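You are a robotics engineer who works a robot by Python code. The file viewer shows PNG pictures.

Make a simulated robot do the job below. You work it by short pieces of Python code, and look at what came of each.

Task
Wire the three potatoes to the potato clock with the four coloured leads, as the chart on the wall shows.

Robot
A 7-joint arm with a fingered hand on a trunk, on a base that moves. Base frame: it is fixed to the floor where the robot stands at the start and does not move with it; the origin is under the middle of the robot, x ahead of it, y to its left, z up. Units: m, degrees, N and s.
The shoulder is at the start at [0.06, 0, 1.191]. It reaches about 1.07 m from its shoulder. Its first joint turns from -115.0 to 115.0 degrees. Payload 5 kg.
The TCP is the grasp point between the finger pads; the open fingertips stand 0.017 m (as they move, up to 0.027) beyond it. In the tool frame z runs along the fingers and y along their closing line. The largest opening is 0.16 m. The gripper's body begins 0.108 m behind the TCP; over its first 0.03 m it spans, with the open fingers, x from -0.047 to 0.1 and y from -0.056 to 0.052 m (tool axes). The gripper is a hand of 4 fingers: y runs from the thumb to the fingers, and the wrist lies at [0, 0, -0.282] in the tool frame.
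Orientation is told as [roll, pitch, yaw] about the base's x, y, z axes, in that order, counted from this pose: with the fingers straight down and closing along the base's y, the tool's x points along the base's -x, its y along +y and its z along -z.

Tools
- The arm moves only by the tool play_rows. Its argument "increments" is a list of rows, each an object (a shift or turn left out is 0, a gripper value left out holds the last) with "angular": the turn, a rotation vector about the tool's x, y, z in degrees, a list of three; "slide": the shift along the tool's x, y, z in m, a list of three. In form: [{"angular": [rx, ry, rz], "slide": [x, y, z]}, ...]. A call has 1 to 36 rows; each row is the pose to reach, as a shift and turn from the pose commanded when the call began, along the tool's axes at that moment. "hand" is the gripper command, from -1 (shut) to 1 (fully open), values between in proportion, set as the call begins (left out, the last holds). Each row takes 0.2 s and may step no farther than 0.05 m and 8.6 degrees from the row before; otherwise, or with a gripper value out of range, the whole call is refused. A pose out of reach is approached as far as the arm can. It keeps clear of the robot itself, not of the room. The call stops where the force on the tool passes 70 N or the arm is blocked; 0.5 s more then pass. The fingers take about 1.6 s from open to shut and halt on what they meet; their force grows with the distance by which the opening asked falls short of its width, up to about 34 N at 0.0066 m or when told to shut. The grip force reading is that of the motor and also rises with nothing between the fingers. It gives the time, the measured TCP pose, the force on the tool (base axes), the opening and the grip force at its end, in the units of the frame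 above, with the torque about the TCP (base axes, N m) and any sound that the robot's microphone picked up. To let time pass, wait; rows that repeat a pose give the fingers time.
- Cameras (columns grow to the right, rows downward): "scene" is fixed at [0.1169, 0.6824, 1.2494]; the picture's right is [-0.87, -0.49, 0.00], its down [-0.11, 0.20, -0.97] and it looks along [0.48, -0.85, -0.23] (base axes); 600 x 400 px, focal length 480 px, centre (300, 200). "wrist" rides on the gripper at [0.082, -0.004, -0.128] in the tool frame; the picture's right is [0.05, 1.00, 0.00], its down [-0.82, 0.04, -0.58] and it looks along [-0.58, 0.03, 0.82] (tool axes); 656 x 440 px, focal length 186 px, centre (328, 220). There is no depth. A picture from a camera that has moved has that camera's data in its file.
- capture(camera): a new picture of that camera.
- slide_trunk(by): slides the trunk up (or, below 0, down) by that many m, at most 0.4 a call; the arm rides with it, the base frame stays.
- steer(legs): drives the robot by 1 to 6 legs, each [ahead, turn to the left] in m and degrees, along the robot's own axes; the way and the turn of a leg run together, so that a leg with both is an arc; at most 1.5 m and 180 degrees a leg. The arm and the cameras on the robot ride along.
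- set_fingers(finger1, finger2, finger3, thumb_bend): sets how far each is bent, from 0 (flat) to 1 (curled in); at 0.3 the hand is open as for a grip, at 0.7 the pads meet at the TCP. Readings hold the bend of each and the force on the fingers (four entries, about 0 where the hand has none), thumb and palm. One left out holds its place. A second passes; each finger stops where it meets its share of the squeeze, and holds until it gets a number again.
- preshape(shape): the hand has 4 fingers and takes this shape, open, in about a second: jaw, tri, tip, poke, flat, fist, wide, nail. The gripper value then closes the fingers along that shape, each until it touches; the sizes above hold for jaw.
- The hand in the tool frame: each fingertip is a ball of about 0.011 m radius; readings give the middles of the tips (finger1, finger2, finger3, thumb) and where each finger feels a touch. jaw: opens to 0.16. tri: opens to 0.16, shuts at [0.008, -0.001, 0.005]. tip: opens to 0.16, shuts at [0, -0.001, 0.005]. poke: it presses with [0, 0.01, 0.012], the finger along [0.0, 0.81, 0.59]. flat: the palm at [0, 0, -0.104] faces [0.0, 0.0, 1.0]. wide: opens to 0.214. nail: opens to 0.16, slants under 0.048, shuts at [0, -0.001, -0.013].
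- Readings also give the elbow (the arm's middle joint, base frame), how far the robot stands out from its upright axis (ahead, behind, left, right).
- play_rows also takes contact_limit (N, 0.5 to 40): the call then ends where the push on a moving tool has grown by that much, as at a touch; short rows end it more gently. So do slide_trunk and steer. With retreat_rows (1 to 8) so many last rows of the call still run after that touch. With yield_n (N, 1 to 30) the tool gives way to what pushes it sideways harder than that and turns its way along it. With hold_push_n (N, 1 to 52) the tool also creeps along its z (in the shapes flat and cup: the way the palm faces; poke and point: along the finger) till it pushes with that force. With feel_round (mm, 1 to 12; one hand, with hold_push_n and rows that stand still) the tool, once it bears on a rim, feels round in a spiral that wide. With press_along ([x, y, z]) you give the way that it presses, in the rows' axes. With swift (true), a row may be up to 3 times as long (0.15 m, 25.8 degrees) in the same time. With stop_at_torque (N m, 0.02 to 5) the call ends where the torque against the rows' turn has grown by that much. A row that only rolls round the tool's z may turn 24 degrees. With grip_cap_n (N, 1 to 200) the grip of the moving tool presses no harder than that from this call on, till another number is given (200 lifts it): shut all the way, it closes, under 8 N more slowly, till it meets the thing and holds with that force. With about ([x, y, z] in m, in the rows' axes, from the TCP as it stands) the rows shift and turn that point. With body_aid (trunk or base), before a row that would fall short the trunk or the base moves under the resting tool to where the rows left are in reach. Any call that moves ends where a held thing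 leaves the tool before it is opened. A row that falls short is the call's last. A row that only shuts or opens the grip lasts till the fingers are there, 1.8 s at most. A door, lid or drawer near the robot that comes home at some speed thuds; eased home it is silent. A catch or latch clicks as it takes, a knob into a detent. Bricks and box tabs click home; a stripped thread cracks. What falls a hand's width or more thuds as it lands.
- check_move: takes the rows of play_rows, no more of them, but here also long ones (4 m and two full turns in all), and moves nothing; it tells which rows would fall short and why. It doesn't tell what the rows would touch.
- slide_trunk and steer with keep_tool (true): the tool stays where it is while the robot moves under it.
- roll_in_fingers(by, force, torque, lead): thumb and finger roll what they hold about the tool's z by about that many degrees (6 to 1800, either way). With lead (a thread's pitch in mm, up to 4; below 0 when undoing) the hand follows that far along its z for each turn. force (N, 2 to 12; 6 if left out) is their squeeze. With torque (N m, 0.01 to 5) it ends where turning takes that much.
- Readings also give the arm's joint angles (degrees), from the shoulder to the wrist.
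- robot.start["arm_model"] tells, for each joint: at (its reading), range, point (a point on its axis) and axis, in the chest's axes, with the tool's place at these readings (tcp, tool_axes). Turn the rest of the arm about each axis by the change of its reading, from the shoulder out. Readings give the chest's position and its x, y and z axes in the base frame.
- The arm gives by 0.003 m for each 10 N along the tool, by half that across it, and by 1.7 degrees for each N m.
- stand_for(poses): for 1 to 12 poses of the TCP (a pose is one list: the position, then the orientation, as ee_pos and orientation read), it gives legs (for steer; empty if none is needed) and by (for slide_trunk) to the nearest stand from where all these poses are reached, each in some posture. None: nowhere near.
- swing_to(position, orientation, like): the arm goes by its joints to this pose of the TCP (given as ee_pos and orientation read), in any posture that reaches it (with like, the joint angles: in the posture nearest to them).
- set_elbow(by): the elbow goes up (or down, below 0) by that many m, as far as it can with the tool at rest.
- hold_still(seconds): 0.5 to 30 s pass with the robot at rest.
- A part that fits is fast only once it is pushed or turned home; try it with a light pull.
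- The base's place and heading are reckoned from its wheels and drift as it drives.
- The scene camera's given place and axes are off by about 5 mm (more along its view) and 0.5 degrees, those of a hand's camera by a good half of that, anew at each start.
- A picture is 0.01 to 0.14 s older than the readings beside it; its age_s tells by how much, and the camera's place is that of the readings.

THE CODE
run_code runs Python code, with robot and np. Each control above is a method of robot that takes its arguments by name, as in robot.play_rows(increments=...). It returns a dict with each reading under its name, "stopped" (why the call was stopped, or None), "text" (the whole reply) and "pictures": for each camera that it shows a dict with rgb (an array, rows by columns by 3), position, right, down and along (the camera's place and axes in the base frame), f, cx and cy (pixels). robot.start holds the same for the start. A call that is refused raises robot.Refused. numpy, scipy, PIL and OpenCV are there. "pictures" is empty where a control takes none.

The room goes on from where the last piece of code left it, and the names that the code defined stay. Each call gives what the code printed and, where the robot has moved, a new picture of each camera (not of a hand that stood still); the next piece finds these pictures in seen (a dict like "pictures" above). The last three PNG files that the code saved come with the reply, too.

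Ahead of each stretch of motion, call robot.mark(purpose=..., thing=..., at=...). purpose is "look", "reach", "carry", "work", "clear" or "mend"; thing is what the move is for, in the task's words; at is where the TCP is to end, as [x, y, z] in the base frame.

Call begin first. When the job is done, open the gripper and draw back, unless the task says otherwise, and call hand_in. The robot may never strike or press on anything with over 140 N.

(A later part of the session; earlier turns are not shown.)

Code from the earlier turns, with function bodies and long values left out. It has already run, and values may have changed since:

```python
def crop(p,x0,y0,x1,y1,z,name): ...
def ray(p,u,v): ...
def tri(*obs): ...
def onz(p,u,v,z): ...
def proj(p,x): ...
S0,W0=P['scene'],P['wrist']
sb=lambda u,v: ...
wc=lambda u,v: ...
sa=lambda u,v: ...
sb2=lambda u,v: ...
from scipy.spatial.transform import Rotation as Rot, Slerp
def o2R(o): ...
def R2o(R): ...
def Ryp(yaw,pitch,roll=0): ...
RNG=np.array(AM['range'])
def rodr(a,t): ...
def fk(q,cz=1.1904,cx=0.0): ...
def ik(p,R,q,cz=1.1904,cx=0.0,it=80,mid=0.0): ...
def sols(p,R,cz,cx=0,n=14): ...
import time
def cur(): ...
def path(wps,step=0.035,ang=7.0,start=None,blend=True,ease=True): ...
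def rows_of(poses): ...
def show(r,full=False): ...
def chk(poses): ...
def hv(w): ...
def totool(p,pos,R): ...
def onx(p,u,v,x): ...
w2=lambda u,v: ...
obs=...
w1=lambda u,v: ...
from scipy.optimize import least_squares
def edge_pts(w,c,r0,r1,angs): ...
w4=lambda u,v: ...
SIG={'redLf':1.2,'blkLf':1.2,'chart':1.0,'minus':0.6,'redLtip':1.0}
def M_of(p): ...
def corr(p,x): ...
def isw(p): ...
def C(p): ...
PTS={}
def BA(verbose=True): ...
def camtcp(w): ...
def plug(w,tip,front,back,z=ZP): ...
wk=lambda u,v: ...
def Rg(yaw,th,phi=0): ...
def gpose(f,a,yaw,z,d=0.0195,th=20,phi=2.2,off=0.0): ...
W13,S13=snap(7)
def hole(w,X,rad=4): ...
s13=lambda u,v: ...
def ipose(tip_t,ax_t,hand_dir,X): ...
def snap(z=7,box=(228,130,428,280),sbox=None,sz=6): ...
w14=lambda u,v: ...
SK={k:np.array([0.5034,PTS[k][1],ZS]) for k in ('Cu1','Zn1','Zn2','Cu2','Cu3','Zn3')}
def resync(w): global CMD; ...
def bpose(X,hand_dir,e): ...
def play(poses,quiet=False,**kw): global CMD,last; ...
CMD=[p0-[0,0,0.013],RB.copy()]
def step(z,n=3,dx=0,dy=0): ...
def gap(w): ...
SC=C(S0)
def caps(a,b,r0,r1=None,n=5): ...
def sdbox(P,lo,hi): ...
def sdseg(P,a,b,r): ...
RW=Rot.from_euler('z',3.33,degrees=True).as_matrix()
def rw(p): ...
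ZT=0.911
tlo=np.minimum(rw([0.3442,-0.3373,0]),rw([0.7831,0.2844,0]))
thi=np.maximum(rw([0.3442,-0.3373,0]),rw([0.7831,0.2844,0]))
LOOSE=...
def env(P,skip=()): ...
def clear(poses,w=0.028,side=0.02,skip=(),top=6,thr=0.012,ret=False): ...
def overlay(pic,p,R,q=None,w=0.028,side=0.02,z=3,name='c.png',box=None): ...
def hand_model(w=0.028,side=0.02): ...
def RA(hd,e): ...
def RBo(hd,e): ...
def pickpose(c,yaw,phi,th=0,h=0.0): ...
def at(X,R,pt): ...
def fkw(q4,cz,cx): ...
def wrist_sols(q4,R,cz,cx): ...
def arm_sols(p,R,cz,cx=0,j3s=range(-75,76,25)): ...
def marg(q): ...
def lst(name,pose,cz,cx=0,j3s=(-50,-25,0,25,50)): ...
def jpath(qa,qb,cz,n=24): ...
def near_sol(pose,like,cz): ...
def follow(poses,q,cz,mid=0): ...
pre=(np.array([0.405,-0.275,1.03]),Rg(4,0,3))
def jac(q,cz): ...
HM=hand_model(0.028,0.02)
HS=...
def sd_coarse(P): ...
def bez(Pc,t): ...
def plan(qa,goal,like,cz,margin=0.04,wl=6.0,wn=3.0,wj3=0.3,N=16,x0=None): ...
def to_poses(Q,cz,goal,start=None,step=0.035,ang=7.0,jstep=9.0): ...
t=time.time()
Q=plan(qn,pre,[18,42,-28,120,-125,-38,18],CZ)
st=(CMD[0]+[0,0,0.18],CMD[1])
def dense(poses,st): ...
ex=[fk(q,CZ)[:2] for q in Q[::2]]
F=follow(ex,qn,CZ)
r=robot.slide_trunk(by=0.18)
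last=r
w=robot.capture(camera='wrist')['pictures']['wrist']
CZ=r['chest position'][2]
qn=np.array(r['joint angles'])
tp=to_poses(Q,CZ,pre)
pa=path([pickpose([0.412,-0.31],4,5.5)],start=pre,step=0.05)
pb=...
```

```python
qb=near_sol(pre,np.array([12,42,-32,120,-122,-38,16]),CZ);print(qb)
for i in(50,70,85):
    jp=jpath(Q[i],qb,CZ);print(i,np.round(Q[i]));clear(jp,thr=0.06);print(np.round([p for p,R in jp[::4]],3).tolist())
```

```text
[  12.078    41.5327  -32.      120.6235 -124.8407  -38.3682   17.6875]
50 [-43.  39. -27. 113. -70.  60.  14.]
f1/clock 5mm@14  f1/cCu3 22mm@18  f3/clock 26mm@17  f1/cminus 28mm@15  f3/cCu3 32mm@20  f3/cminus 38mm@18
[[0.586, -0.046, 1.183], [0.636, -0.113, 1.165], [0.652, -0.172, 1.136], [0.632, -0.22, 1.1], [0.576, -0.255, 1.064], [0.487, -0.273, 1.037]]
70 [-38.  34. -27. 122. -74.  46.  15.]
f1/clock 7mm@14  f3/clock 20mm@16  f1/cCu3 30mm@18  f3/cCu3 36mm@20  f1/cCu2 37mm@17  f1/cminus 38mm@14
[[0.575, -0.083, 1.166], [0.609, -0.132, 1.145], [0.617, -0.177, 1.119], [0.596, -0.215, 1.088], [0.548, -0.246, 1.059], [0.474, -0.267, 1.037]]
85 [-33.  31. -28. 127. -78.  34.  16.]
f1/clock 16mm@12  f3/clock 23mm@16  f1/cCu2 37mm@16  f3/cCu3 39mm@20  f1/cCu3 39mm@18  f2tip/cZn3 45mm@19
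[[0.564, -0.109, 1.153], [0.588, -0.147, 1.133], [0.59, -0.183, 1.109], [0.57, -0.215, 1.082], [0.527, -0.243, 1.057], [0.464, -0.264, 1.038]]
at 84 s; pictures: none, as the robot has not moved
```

```python
pre=(np.array([0.405,-0.275,1.05]),Rg(4,0,3))
Q=plan(qn,pre,[12,42,-32,120,-122,-38,16],CZ,margin=0.085,wn=1.0,wj3=1.0)
print(np.round(Q[::25]))
i=int(np.argmax(Q[:,5]<22));via=fk(Q[i],CZ)[:2];print(i,via[0],R2o(via[1]))
tp=to_poses(Q[:i+1],CZ,via);clear(tp,thr=0.08)
qv=follow(dense(tp,CMD),qn,CZ)[-1][0];print(qv)
qb=near_sol(pre,np.array([12,42,-32,120,-122,-38,16]),CZ);jp=jpath(qv,qb,CZ);clear(jp,thr=0.06);print(np.round([p for p,R in jp[::4]],3).tolist());chk(tp)
```

```text
[[ -48.   51.  -29.   87.  -62.   94.   11.]
 [ -44.   45.  -26.   98.  -64.   82.   16.]
 [ -40.   39.  -24.  109.  -67.   69.   19.]
 [ -33.   31.  -23.  119.  -70.   53.   21.]
 [ -25.   25.  -24.  128.  -76.   35.   23.]
 [ -14.   20.  -26.  134.  -84.   16.   27.]
 [  -3.   18.  -29.  136.  -95.   -4.   29.]
 [   7.   24.  -32.  133. -110.  -23.   28.]
 [  11.   39.  -33.  121. -128.  -40.   21.]]
118 [ 0.5328 -0.1752  1.1654] [ -0.6773 -35.3494 -54.6702]
f1/wall 61mm@0  f3/wall 62mm@0
[-25.3417  22.4372 -34.2746 132.8943 -75.3371  17.8225  23.2826]
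thumb/mw 52mm@23
[[0.533, -0.175, 1.165], [0.552, -0.198, 1.152], [0.554, -0.218, 1.132], [0.538, -0.235, 1.108], [0.505, -0.25, 1.083], [0.453, -0.265, 1.061]]
every row is in reach
fingertips at the last pose, as now bent (base frame): [[0.616, -0.077, 1.159], [0.549, -0.156, 1.175], [0.644, -0.117, 1.194], [0.506, -0.184, 1.177]]
at 84 s; pictures: scene, wrist
```

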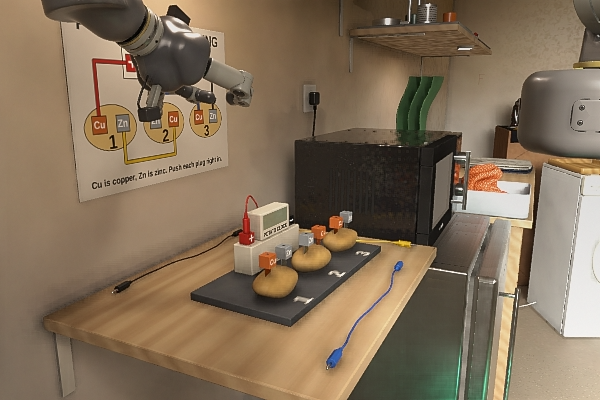

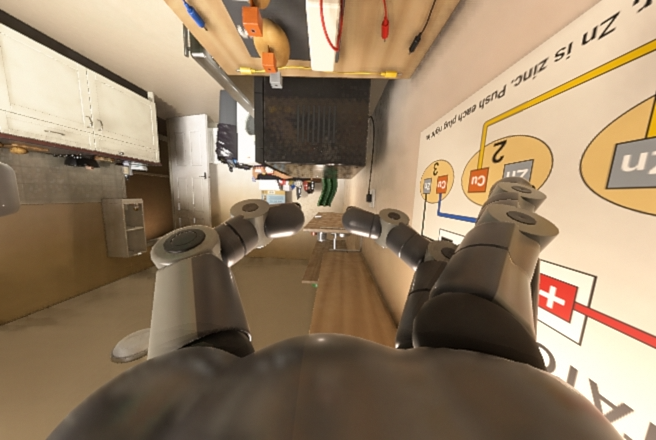

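```python
robot.mark(purpose="reach",thing="yellow lead, near plug",at=list(pre[0]))
r=play(tp)
qv=np.array(r['joint angles']);jp=jpath(qv,qb,CZ);cl=clear(jp,ret=True)[0];print(cl)
def swing(pose,like):
    global last,CMD
    r=robot.swing_to(position=[float(v) for v in pose[0]],orientation=[float(v) for v in R2o(pose[1])],like=[float(v) for v in like]);last=r
    CMD=[np.array(pose[0],float),pose[1].copy()] if not r['stopped'] else list(cur());show(r);return r
if cl[1][0]>0.035:
    r=swing(pre,qb)
    W29,S29=snap(7,box=(228,130,428,280))
```

```text
stopped: None
clock 85.9; ee_pos [0.5322, -0.1762, 1.164]; orientation [-0.6, -35.1, -54.2]; wrist_force [0.4, -1.1, -0.2]; moment [0.0, -0.01, 0.02]; gripper_width 0.0286; grasp_force 0.2; bend [0.01, 0.68, 0.02, 0.53]; finger forces [0.0, 0.1, 0.1, 0.1, 0.1, 0.1]; fingertips [[0.0304, 0.1253, -0.0147], [0.0007, 0.0235, -0.0125], [-0.0297, 0.124, -0.0155], [-0.0002, -0.0274, -0.0135]]; joint angles [-25.2, 22.7, -34.4, 132.9, -75.1, 17.3, 23.0]
   joints allow a turn about the tool's z of [290.0, -200.0]
(('thumb', 'mw'), (np.float64(0.052164312241376035), 23))
stopped: None
clock 88.4; ee_pos [0.404, -0.2755, 1.0499]; orientation [3.0, -0.2, 4.1]; wrist_force [0.9, -0.3, 0.7]; moment [-0.04, -0.01, -0.01]; gripper_width 0.0286; grasp_force 0.0; bend [0.01, 0.68, 0.02, 0.53]; finger forces [0.0, 0.0, 0.0, 0.0, 0.0, 0.0]; fingertips [[0.0304, 0.1253, -0.0147], [0.0007, 0.0235, -0.0125], [-0.0297, 0.124, -0.0155], [-0.0002, -0.0274, -0.0135]]; joint angles [10.7, 39.2, -33.9, 121.1, -126.5, -40.4, 19.8]
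wrist box (228, 130, 428, 280) 7 scene box (336, 127, 476, 247) 6 camtcp [ 0.4065 -0.2746  1.0503] cmd [ 0.405 -0.275  1.05 ]
at 88 s; pictures: scene, wrist, a.png, b.png
```

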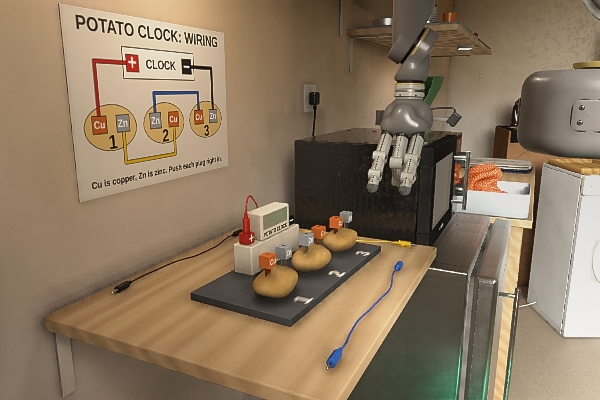

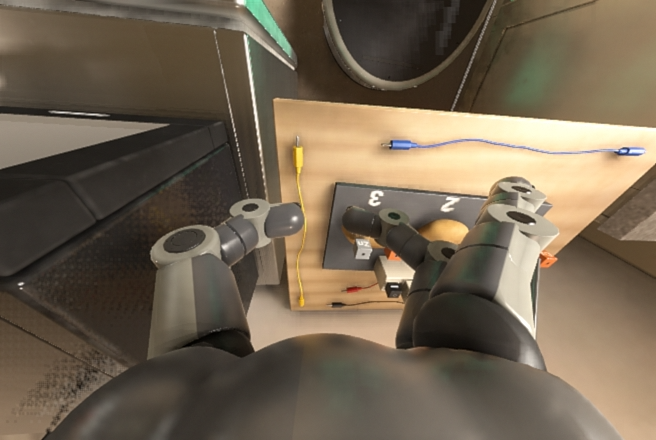

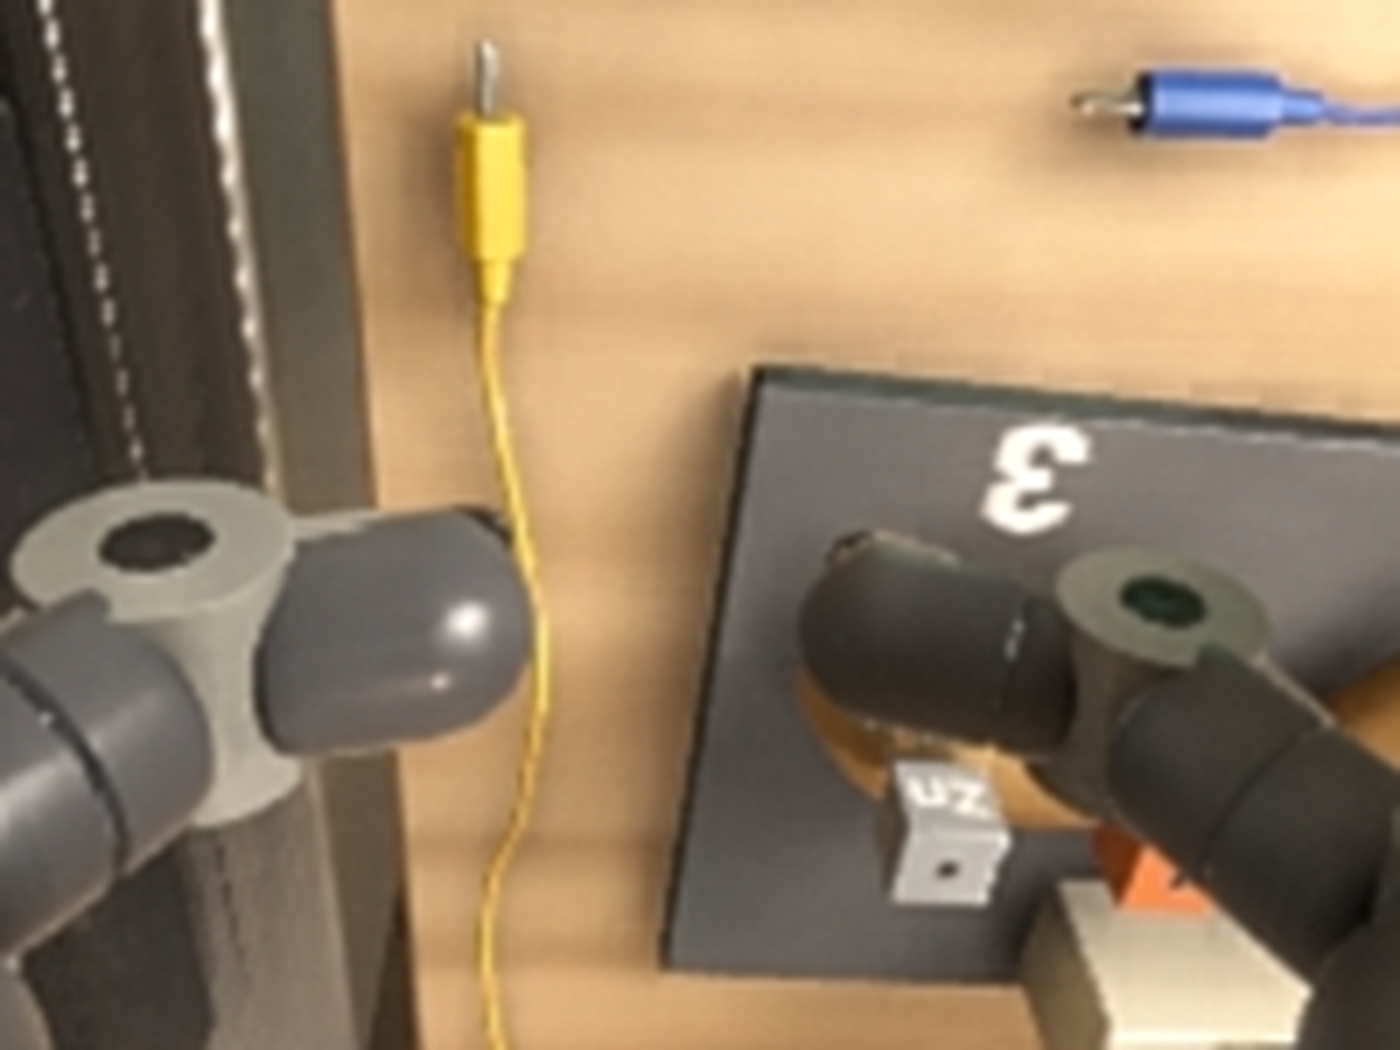

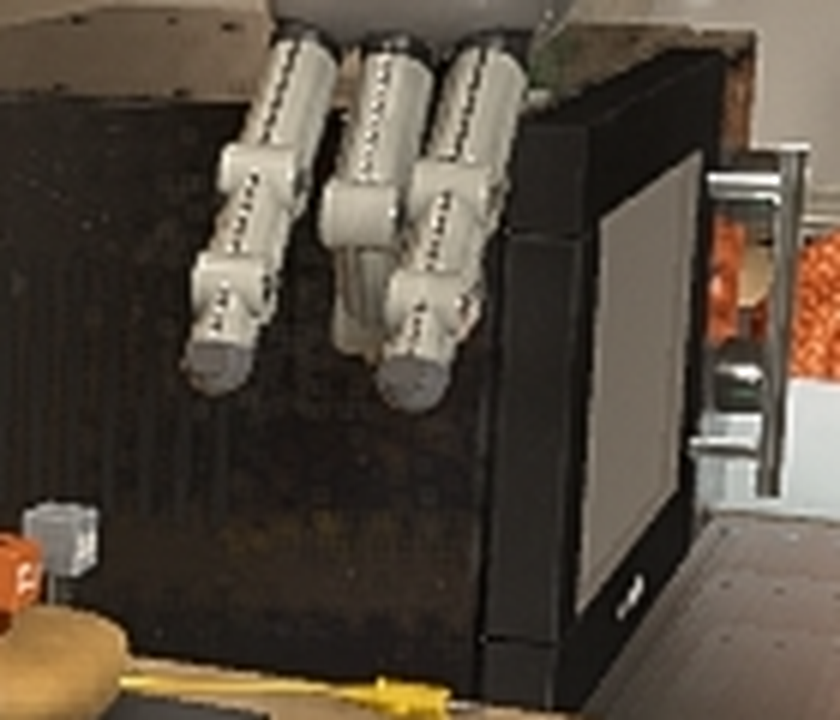

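```python
print('mw bottom',onx(SC,428.5,244.5,0.3833))
obs['Zn3'].append((W29,*wk(948,869)));obs['bNR'].append((W29,*wk(757,379)));obs['tNR'].append((W29,274,99.2))
SIG['tNR']=1.0
BA(False);print({k:PTS[k] for k in('Cu1','Zn1','Zn2','Cu2','Cu3','Zn3','plus')})
ZP=0.9177
def plug(w,tip,front,back,z=0.9177):
    cw=C(w);t,f,b=[onz(cw,*uv,z) for uv in (tip,front,back)]
    a=t-b;a/=np.linalg.norm(a);yaw=np.degrees(np.arctan2(-a[1],-a[0]))
    print('tip',t,'front',f,'back',b,'pin %.4f body %.4f yawA %.1f'%(np.linalg.norm(t-f),np.linalg.norm(f-b),yaw))
    return t,f,b,a,yaw
t_,f_,b_,a_,yaw_=plug(W29,wk(487,38),wk(490,119),wk(494,255))
tb,fb,bb,ab,yb=plug(W29,wk(1072,103),wk(1141,103),wk(1275,106))
LOOSE['bluR']=(tb,bb-ab*0.009);LOOSE.pop('yN')
gp=pickpose(f_-a_*0.0165,yaw_,5.5);print(gp[0]);clear(gp,skip=('table',),thr=0.02)
pa=path([(gp[0]+[0,0,0.05],gp[1]),(gp[0]+[0,0,0.006],gp[1])],step=0.025)
pb=path([([0.40,-0.30,0.99],Rg(4,0,3)),([0.40,-0.2,1.06],Rg(25,-45)),at(SK['Cu2']+[-0.02,-0.02,0.04],RA(228,20),[0.032,0,0]),at(SK['Cu2'],RA(228,5),[0.032,0,0])],start=pa[-1],step=0.035,ang=7)
clear(pb,w=0.008,side=0.27,thr=0.03);chk(pa+pb)
for q,ok in follow(dense(pa+pb,CMD),np.array(last['joint angles']),CZ)[::14]: print(np.round(q),ok)
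```

```text
mw bottom [ 0.3833 -0.4284  0.8847]
wrist [0.0269 0.2032 0.115 ] [2.44   1.151  1.8401] scene [0.0986 0.2158 0.1053] [2.3246 1.5937 4.1722] radii [0.0105 0.0123]
{'Cu1': array([0.5034, 0.0896, 0.9999]), 'Zn1': array([0.5034, 0.0416, 0.9998]), 'Zn2': array([ 0.5035, -0.0355,  0.9996]), 'Cu2': array([ 0.5033, -0.0844,  1.0012]), 'Cu3': array([ 0.5033, -0.1604,  1.0003]), 'Zn3': array([ 0.5035, -0.2081,  1.0005]), 'plus': array([0.5983, 0.0114, 0.9998])}
tip [ 0.3797 -0.3064  0.9177] front [ 0.3939 -0.3054  0.9177] back [ 0.4203 -0.3037  0.9177] pin 0.0143 body 0.0264 yawA 3.7
tip [ 0.3786 -0.1943  0.9177] front [ 0.3771 -0.1808  0.9177] back [ 0.3747 -0.154   0.9177] pin 0.0136 body 0.0269 yawA 95.6
[ 0.4103 -0.3024  0.9115]
f1/bluR 3mm@0  f3/board 4mm@0
f3/board 5mm@0  f1/bluR 9mm@0  thumb/cCu3 14mm@17  f1/table 17mm@0  f3/table 17mm@0  cam/board 21mm@17
every row is in reach
fingertips at the last pose, as now bent (base frame): [[0.401, -0.012, 1.003], [0.479, -0.075, 1.033], [0.405, -0.009, 1.063], [0.516, -0.111, 1.033]]
[  12.   41.  -33.  120. -126.  -40.   19.] True
[  20.   51.  -26.  114. -120.  -35.   10.] True
[ 51.  35.  -2. 135. -86. -33. -54.] True
[ 63.  46.   6. 133. -80. -61. -70.] True
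at 88 s; pictures: scene, wrist
```

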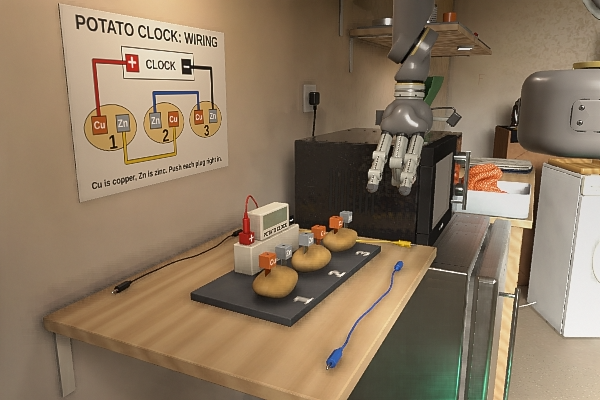

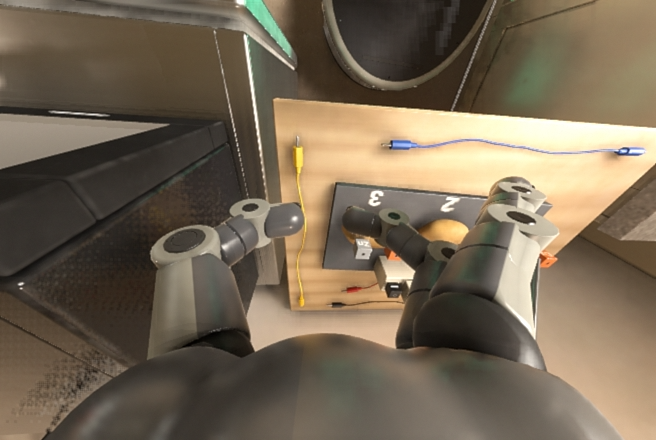

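```python
robot.mark(purpose="reach",thing="yellow lead, near plug",at=list(gp[0]))
CMD[0]=(W29['tcp'][0]+W29['ee'][0]+CMD[0])/3
r=play(path([(gp[0]+[0,0,0.05],gp[1]),(gp[0]+[0,0,0.005],gp[1])],step=0.025),quiet=True)
r=play(path([(gp[0]+[0,0,-0.006],gp[1])],step=0.002,ease=False),contact_limit=2.5)
W30,S30=snap(7)
```

```text
stopped: stopped in row 4: the force on the tool changed by as much as was asked; the commanded pose now lies on the row's line, as far along as the tool got
clock 91.5; ee_pos [0.4096, -0.3014, 0.9129]; orientation [5.3, -0.2, 3.8]; wrist_force [0.3, -0.1, 2.1]; moment [-0.06, -0.02, 0.03]; gripper_width 0.0285; grasp_force 0.0; bend [0.01, 0.68, 0.02, 0.53]; finger forces [0.0, 0.0, 0.0, 0.0, 1.6, 0.1]; fingertips [[0.0304, 0.1253, -0.0147], [0.0007, 0.0235, -0.0125], [-0.0297, 0.124, -0.0155], [0.0, -0.0251, -0.0139]]; joint angles [23.5, 58.0, -22.3, 109.9, -117.2, -33.0, 6.9]
   touch [None, None, None, [0.0006, -0.029, -0.0016]]
   joints allow a turn about the tool's z of [170.0, -210.0]
   stopped in row 4 the force on the tool changed by as much as was asked; the commanded pose now lies on the row's line, as far along as the tool got
wrist box (228, 130, 428, 280) 7 scene box (334, 186, 474, 306) 6 camtcp [ 0.4108 -0.3022  0.9144] cmd [ 0.4096 -0.3014  0.9129]
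at 92 s; pictures: scene, wrist, a.png, b.png
```

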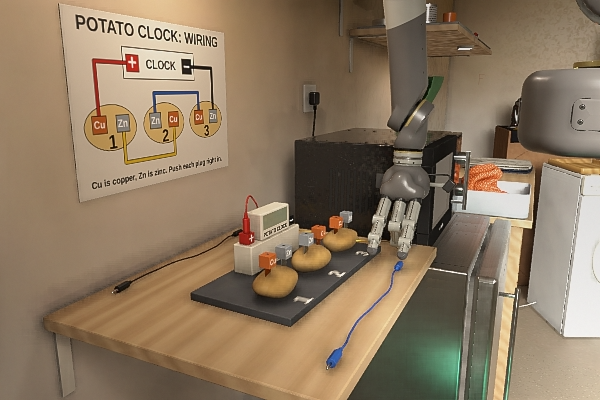

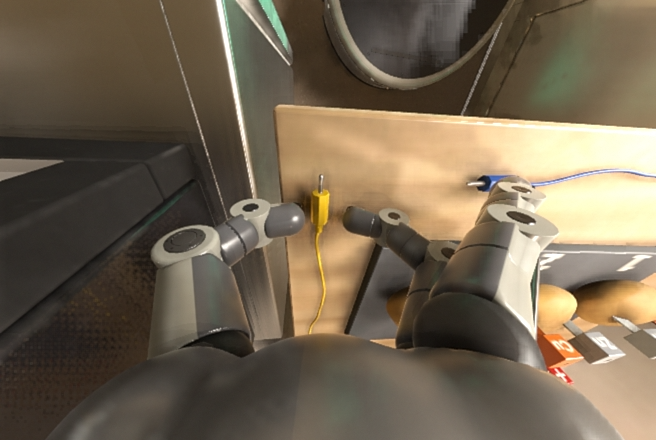

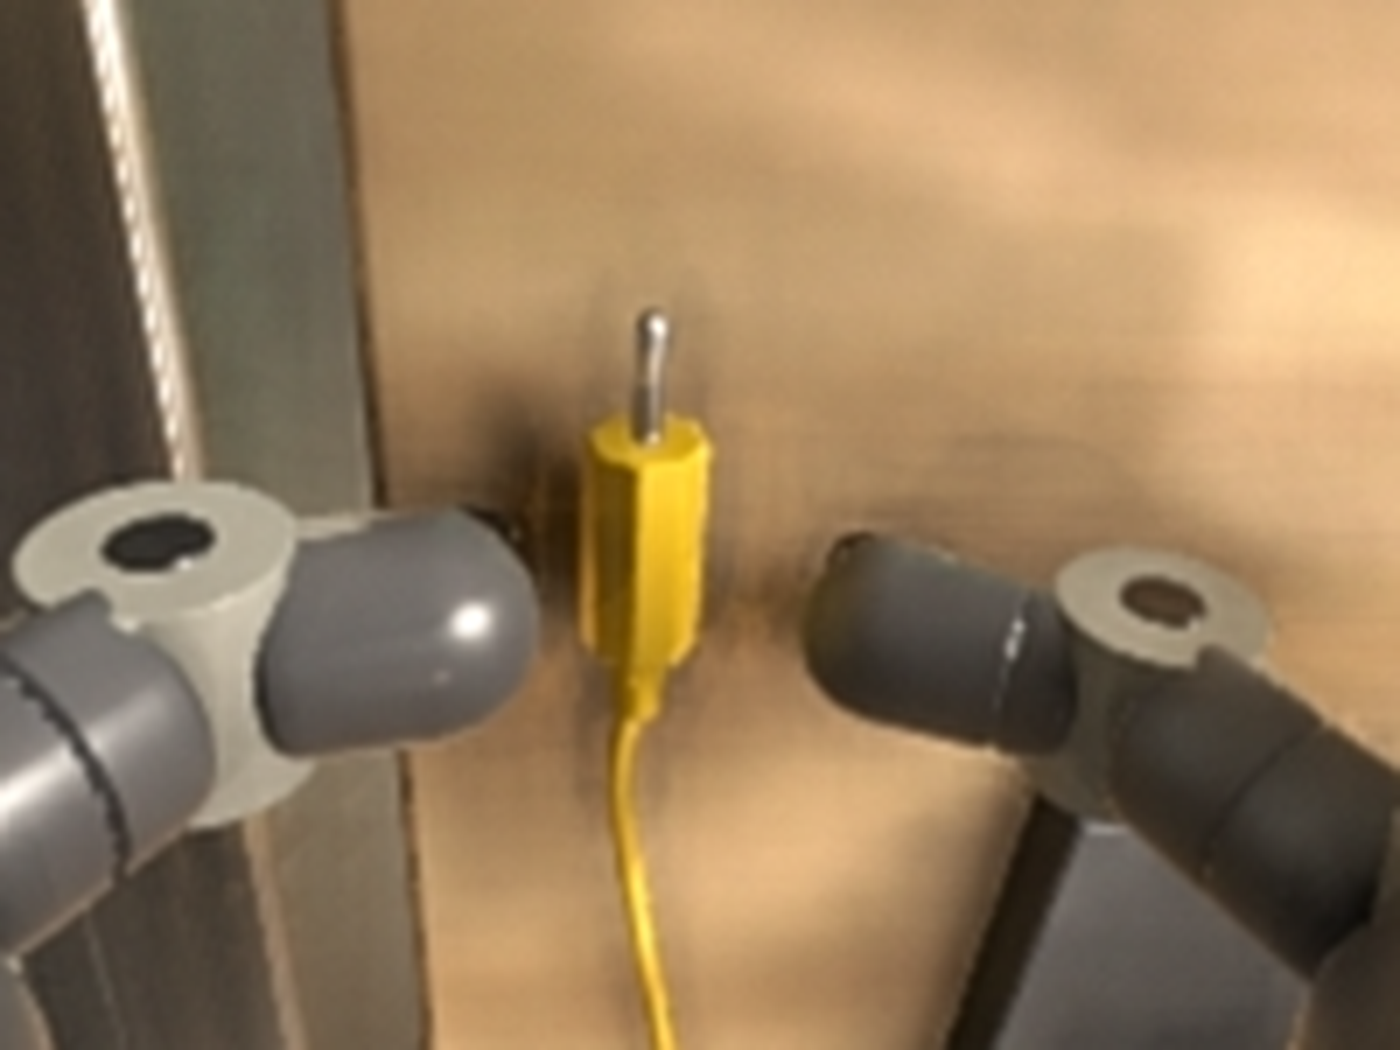

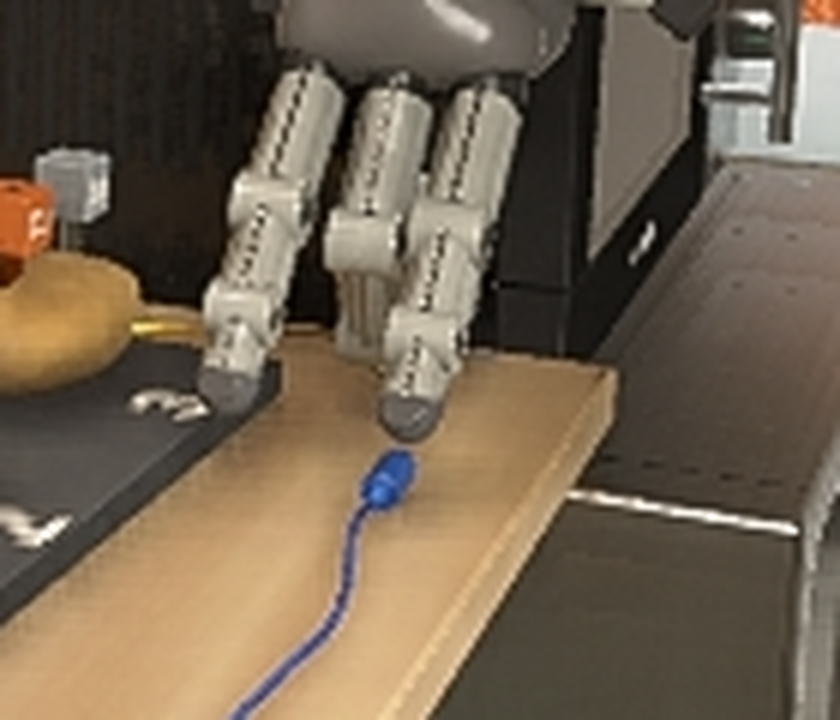

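```python
def grab(lift=0.05,shift=(0,0)):
    dn=(CMD[1].T@np.array([0,0,-1.0])).tolist()
    r=play([tuple(CMD)],hand=-1,grip_cap_n=10,hold_push_n=3,press_along=dn)
    if r['stopped']: return r
    p,R=CMD
    return play(path([(p+[0,0,0.016],R),(p+[shift[0],shift[1],lift],R)],step=0.009,ease=False),grip_cap_n=20)
robot.mark(purpose="carry",thing="yellow lead to Cu of potato 2",at=[0.403,-0.30,0.96])
r=grab(0.048,(-0.006,0.002))
W31,S31=snap(10,box=(258,150,398,260))
```

```text
stopped: None
clock 93.7; ee_pos [0.4104, -0.3027, 0.9116]; orientation [6.0, 0.0, 4.0]; wrist_force [0.2, 0.6, 4.7]; moment [0.32, -0.08, 0.09]; gripper_width 0.0057; grasp_force 5.0; bend [0.13, 0.74, 0.09, 0.58]; finger forces [0.3, 3.7, 2.3, 0.0, 4.4, 0.1]; fingertips [[0.0306, 0.113, -0.0055], [0.0002, 0.0113, -0.0117], [-0.0295, 0.1158, -0.0074], [0.0006, -0.0174, -0.0138]]; joint angles [23.7, 58.3, -22.4, 109.4, -117.5, -34.3, 7.5]
   touch [[0.0269, 0.115, 0.004], [-0.0007, 0.0027, -0.0072], [-0.0357, 0.1156, -0.0004], [0.0, -0.0079, -0.0082]]
   joints allow a turn about the tool's z of [170.0, -210.0]
stopped: None
clock 95.3; ee_pos [0.4063, -0.2998, 0.9591]; orientation [5.5, 0.1, 3.7]; wrist_force [-0.6, -0.1, -0.1]; moment [-0.01, -0.02, -0.02]; gripper_width 0.0026; grasp_force 15.9; bend [0.19, 0.74, 0.19, 0.59]; finger forces [0.0, 11.4, 0.0, 0.0, 11.2, 0.0]; fingertips [[0.0293, 0.1045, -0.0013], [0.0006, 0.0108, -0.0123], [-0.03, 0.1053, -0.001], [-0.0002, -0.0171, -0.0137]]; joint angles [20.6, 52.2, -26.2, 113.3, -119.4, -37.4, 10.7]
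   touch [None, [-0.0012, 0.0025, -0.0042], None, [0.0001, -0.0084, -0.0068]]
   joints allow a turn about the tool's z of [170.0, -210.0]
wrist box (258, 150, 398, 260) 10 scene box (336, 166, 476, 286) 6 camtcp [ 0.408  -0.301   0.9602] cmd [ 0.4044 -0.3007  0.9596]
at 95 s; pictures: scene, wrist, a.png, b.png
```

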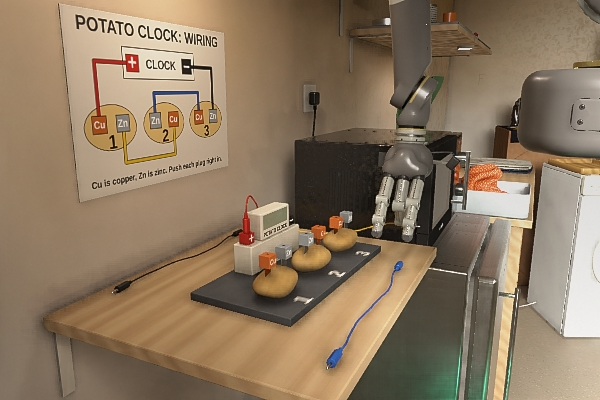

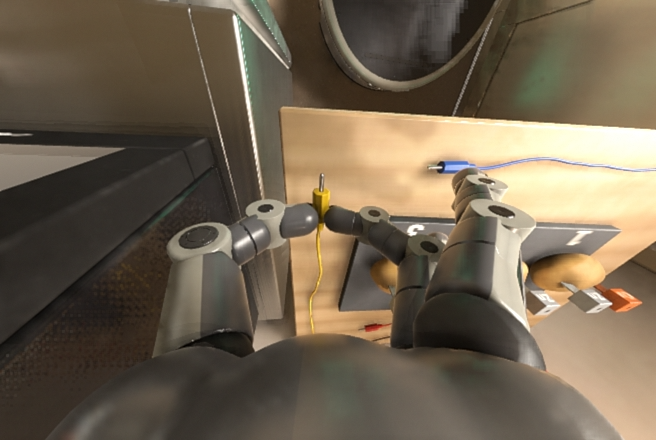

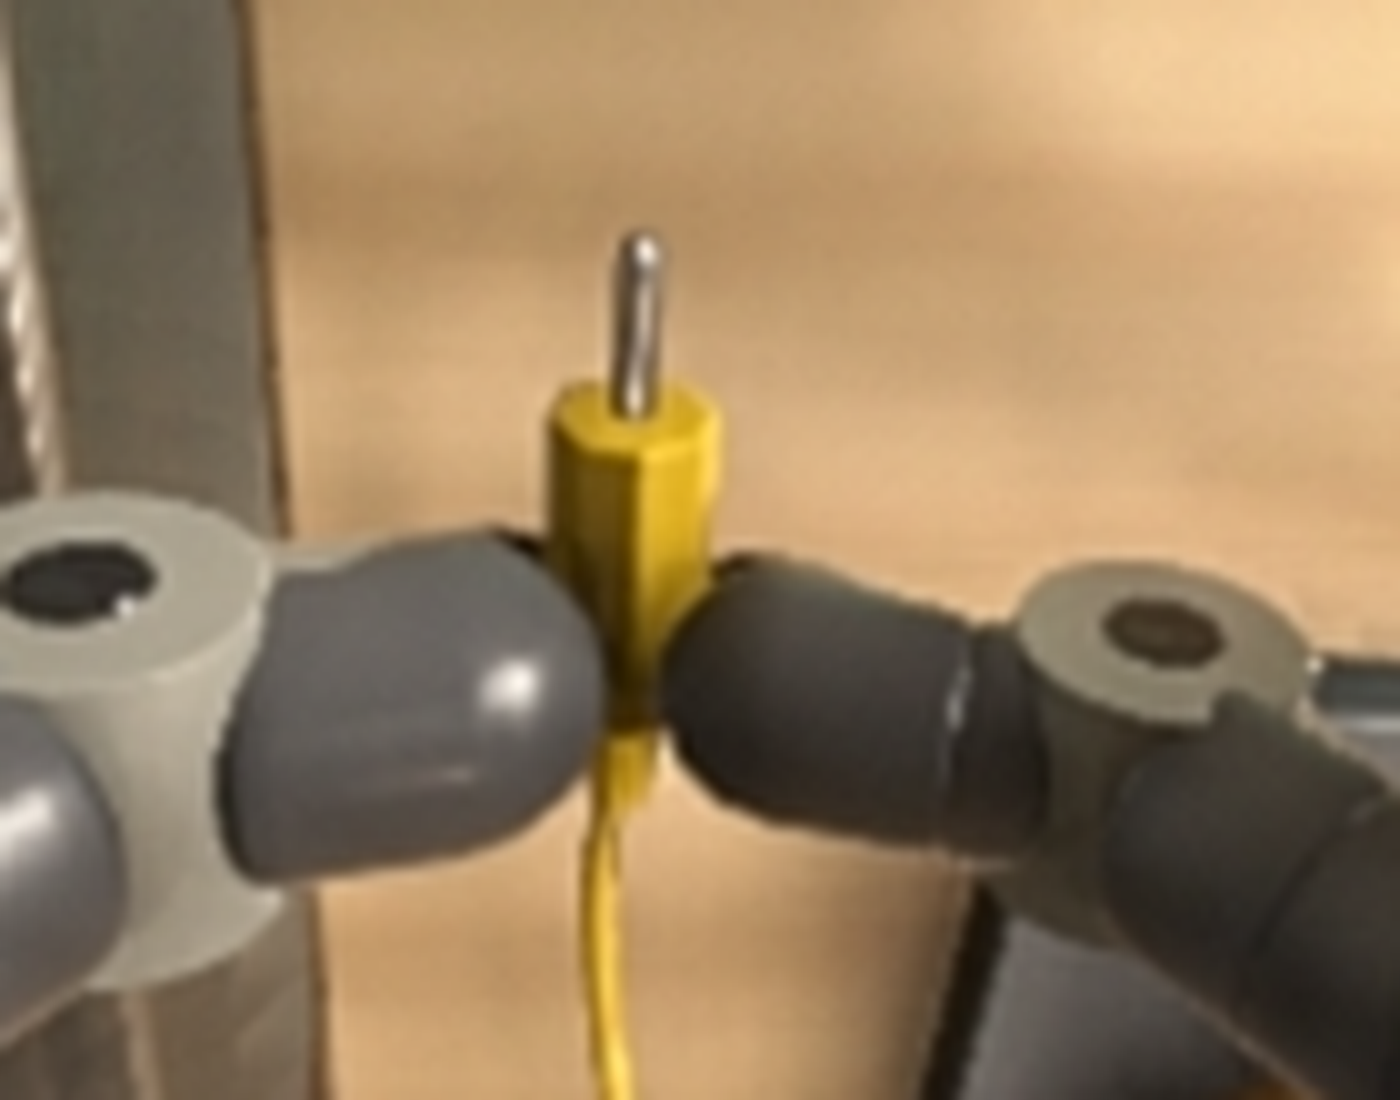

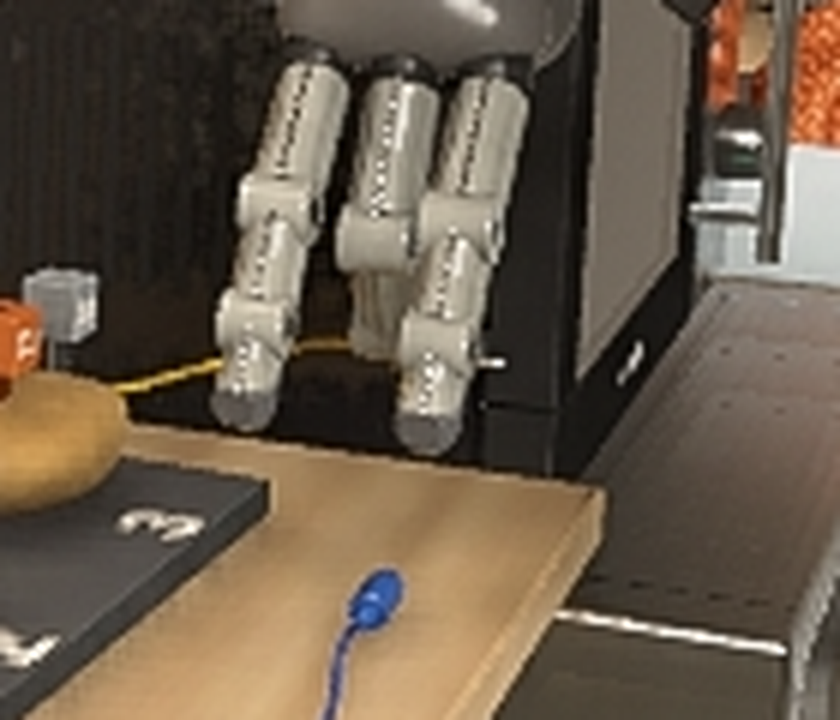

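```python
def inhand(w,tip,front,back=None,sc_tip=None,sign=1,z0=(-0.0035,0.0012),th0=(0,3.0)):
    """plug tip and axis in the tool frame; tip/front: pixels of pin tip and front face middle; back: near edge of the back face"""
    wt=totool(C(w),*w['tcp']);st=totool(C(S0),*w['tcp'])
    def geo(x):
        f=x[:3];a=np.array([sign*np.cos(x[3])*np.cos(x[4]),np.sin(x[4]),np.sin(x[3])*np.cos(x[4])]);return f,a
    def res(x):
        f,a=geo(x);r=[]
        if tip is not None: r+=list((proj(wt,f+a*0.0143)-tip)/0.4)
        if front is not None: r+=list((proj(wt,f)-front)/0.4)
        if back is not None:
            b=f-a*0.026;n=wt['position']-b;n-=a*(n@a);n/=np.linalg.norm(n);r+=list((proj(wt,b+n*0.0067)-back)/np.array([1.0,0.5]))
        if sc_tip is not None: r+=list((proj(st,f+a*0.0143)-sc_tip)/0.7)
        r+=[((f-a*f[0]/a[0])[2]-z0[0])/z0[1],(np.degrees(x[3])-th0[0])/th0[1],np.degrees(x[4])/3]
        return r
    o=least_squares(res,[sign*0.0165,-0.002,-0.003,0,0],x_scale=[.001,.001,.001,.02,.02]);f,a=geo(o.x)
    print('front',f,'tip',f+a*0.0143,'theta %.1f skew %.1f'%tuple(np.degrees(o.x[3:])),'res',np.round(o.fun,1));return f+a*0.0143,a
wq=lambda u,v:np.array([258+u/10,150+v/10])
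TIP,AXP=inhand(W31,wq(641,229),wq(636,419),wq(635,727),np.array([336+506/6,166+362/6]))
print(inhand(W31,wq(641,229),wq(636,419),wq(635,727)))
print('first plug again',inhand(W13,np.array(wk(660,306)),np.array(wk(656,437)),np.array(wk(650,662)),np.array(s13(370,548)[1:]),z0=(-0.002,0.002),th0=(5,5)))
crop(S31,405,215,435,240,30,'a.png')
```

```text
front [ 0.0184 -0.0023 -0.0029] tip [ 0.0327 -0.0026 -0.0038] theta -3.9 skew -0.8 res [-0.1  0.2  0.3 -2.  -0.4  2.2 -1.3 -1.3  1.6 -1.3 -0.3]
front [ 0.019  -0.0023 -0.0042] tip [ 0.0333 -0.0025 -0.0055] theta -5.6 skew -0.8 res [-0.1  0.5  0.3 -1.9 -0.4  2.1  1.  -1.9 -0.3]
(array([ 0.0333, -0.0025, -0.0055]), array([ 0.9952, -0.0141, -0.0973]))
front [ 0.0155 -0.0023  0.0016] tip [ 0.0297 -0.0024  0.0024] theta 3.2 skew -0.2 res [ 0.2  0.2  0.1 -1.  -0.2  1.   0.9 -0.3  1.3 -0.4 -0.1]
first plug again (array([ 0.0297, -0.0024,  0.0024]), array([ 0.9984, -0.0039,  0.0562]))
at 95 s; pictures: a.png
```

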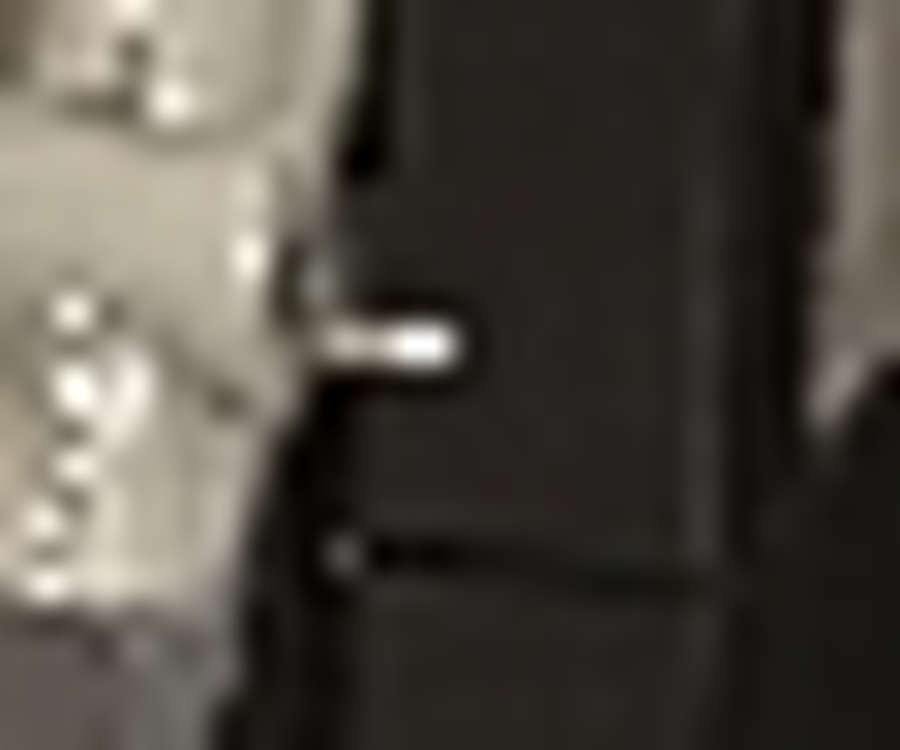

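```python
ZS=1.0
for k,y in (('Cu1',0.0895),('Zn1',0.0415),('Zn2',-0.0355),('Cu2',-0.0835),('Cu3',-0.1605),('Zn3',-0.2085)): SK[k]=np.array([0.5034,y,ZS])
SK['plus']=np.array([0.5984,0.0113,ZS]);SK['minus']=np.array([0.5984,-0.1303,ZS])
TIP=np.array([0.0322,-0.0025,-0.003])
resync(W31)
pI,RI=at(SK['Cu2']+[0,0,0.008],RA(228,3),TIP)
pp=path([([0.425,-0.265,1.02],Rg(10,-15,3)),([0.455,-0.175,1.085],Rg(30,-55)),(pI+[-0.004,-0.008,0.025],RA(228,7)),(pI,RI)],step=0.025,ang=6)
clear(pp,w=0.005,side=0.27,thr=0.03);chk(pp)
robot.mark(purpose="carry",thing="yellow lead to Cu of potato 2",at=list(pI))
r=play(pp)
def sbox_at(X,hw=28,up=38,dn=14):
    u,v=proj(SC,X);return (int(u)-hw,int(v)-up,int(u)+hw,int(v)+dn)
W32,S32=snap(14,box=(278,140,378,230),sbox=sbox_at(SK['Cu2']),sz=20)
print((proj(C(W32),SK['Cu2'])-[278,140])*14,(proj(SC,SK['Cu2'])-sbox_at(SK['Cu2'])[:2])*20,(proj(SC,SK['Cu2']+[0,0,0.008])-sbox_at(SK['Cu2'])[:2])*20)
```

```text
thumb/cCu3 20mm@17  cam/board 23mm@17  cam/bluR 27mm@17  cam/table 27mm@17  thumbtip/cCu2 29mm@17
every row is in reach
fingertips at the last pose, as now bent (base frame): [[0.431, -0.012, 1.01], [0.487, -0.079, 1.04], [0.432, -0.009, 1.07], [0.505, -0.099, 1.041]]
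stopped: None
clock 100.1; ee_pos [0.5028, -0.0771, 1.0412]; orientation [-5.1, -87.0, 53.1]; wrist_force [-1.4, 0.0, 0.6]; moment [-0.06, 0.01, 0.02]; gripper_width 0.0007; grasp_force 19.9; bend [0.27, 0.74, 0.26, 0.86]; finger forces [0.1, 17.6, 0.1, 0.1, 18.5, 0.0]; fingertips [[0.0296, 0.0952, 0.0042], [0.0, 0.0111, -0.0106], [-0.0301, 0.0952, 0.0054], [0.0003, -0.0169, -0.0142]]; joint angles [64.4, 74.3, 14.7, 113.2, -82.4, -84.7, -68.1]
   touch [None, [0.0, 0.0048, -0.0025], None, [0.0002, -0.0083, -0.0043]]
   joints allow a turn about the tool's z of [240.0, -150.0]
wrist box (278, 140, 378, 230) 14 scene box (290, 188, 346, 240) 20 camtcp [ 0.5044 -0.0764  1.0414] cmd [ 0.5047 -0.0783  1.04  ]
[598.3571 276.8599] [570.6475 768.3597] [571.3251 684.9624]
at 100 s; pictures: scene, wrist, a.png, b.png
```

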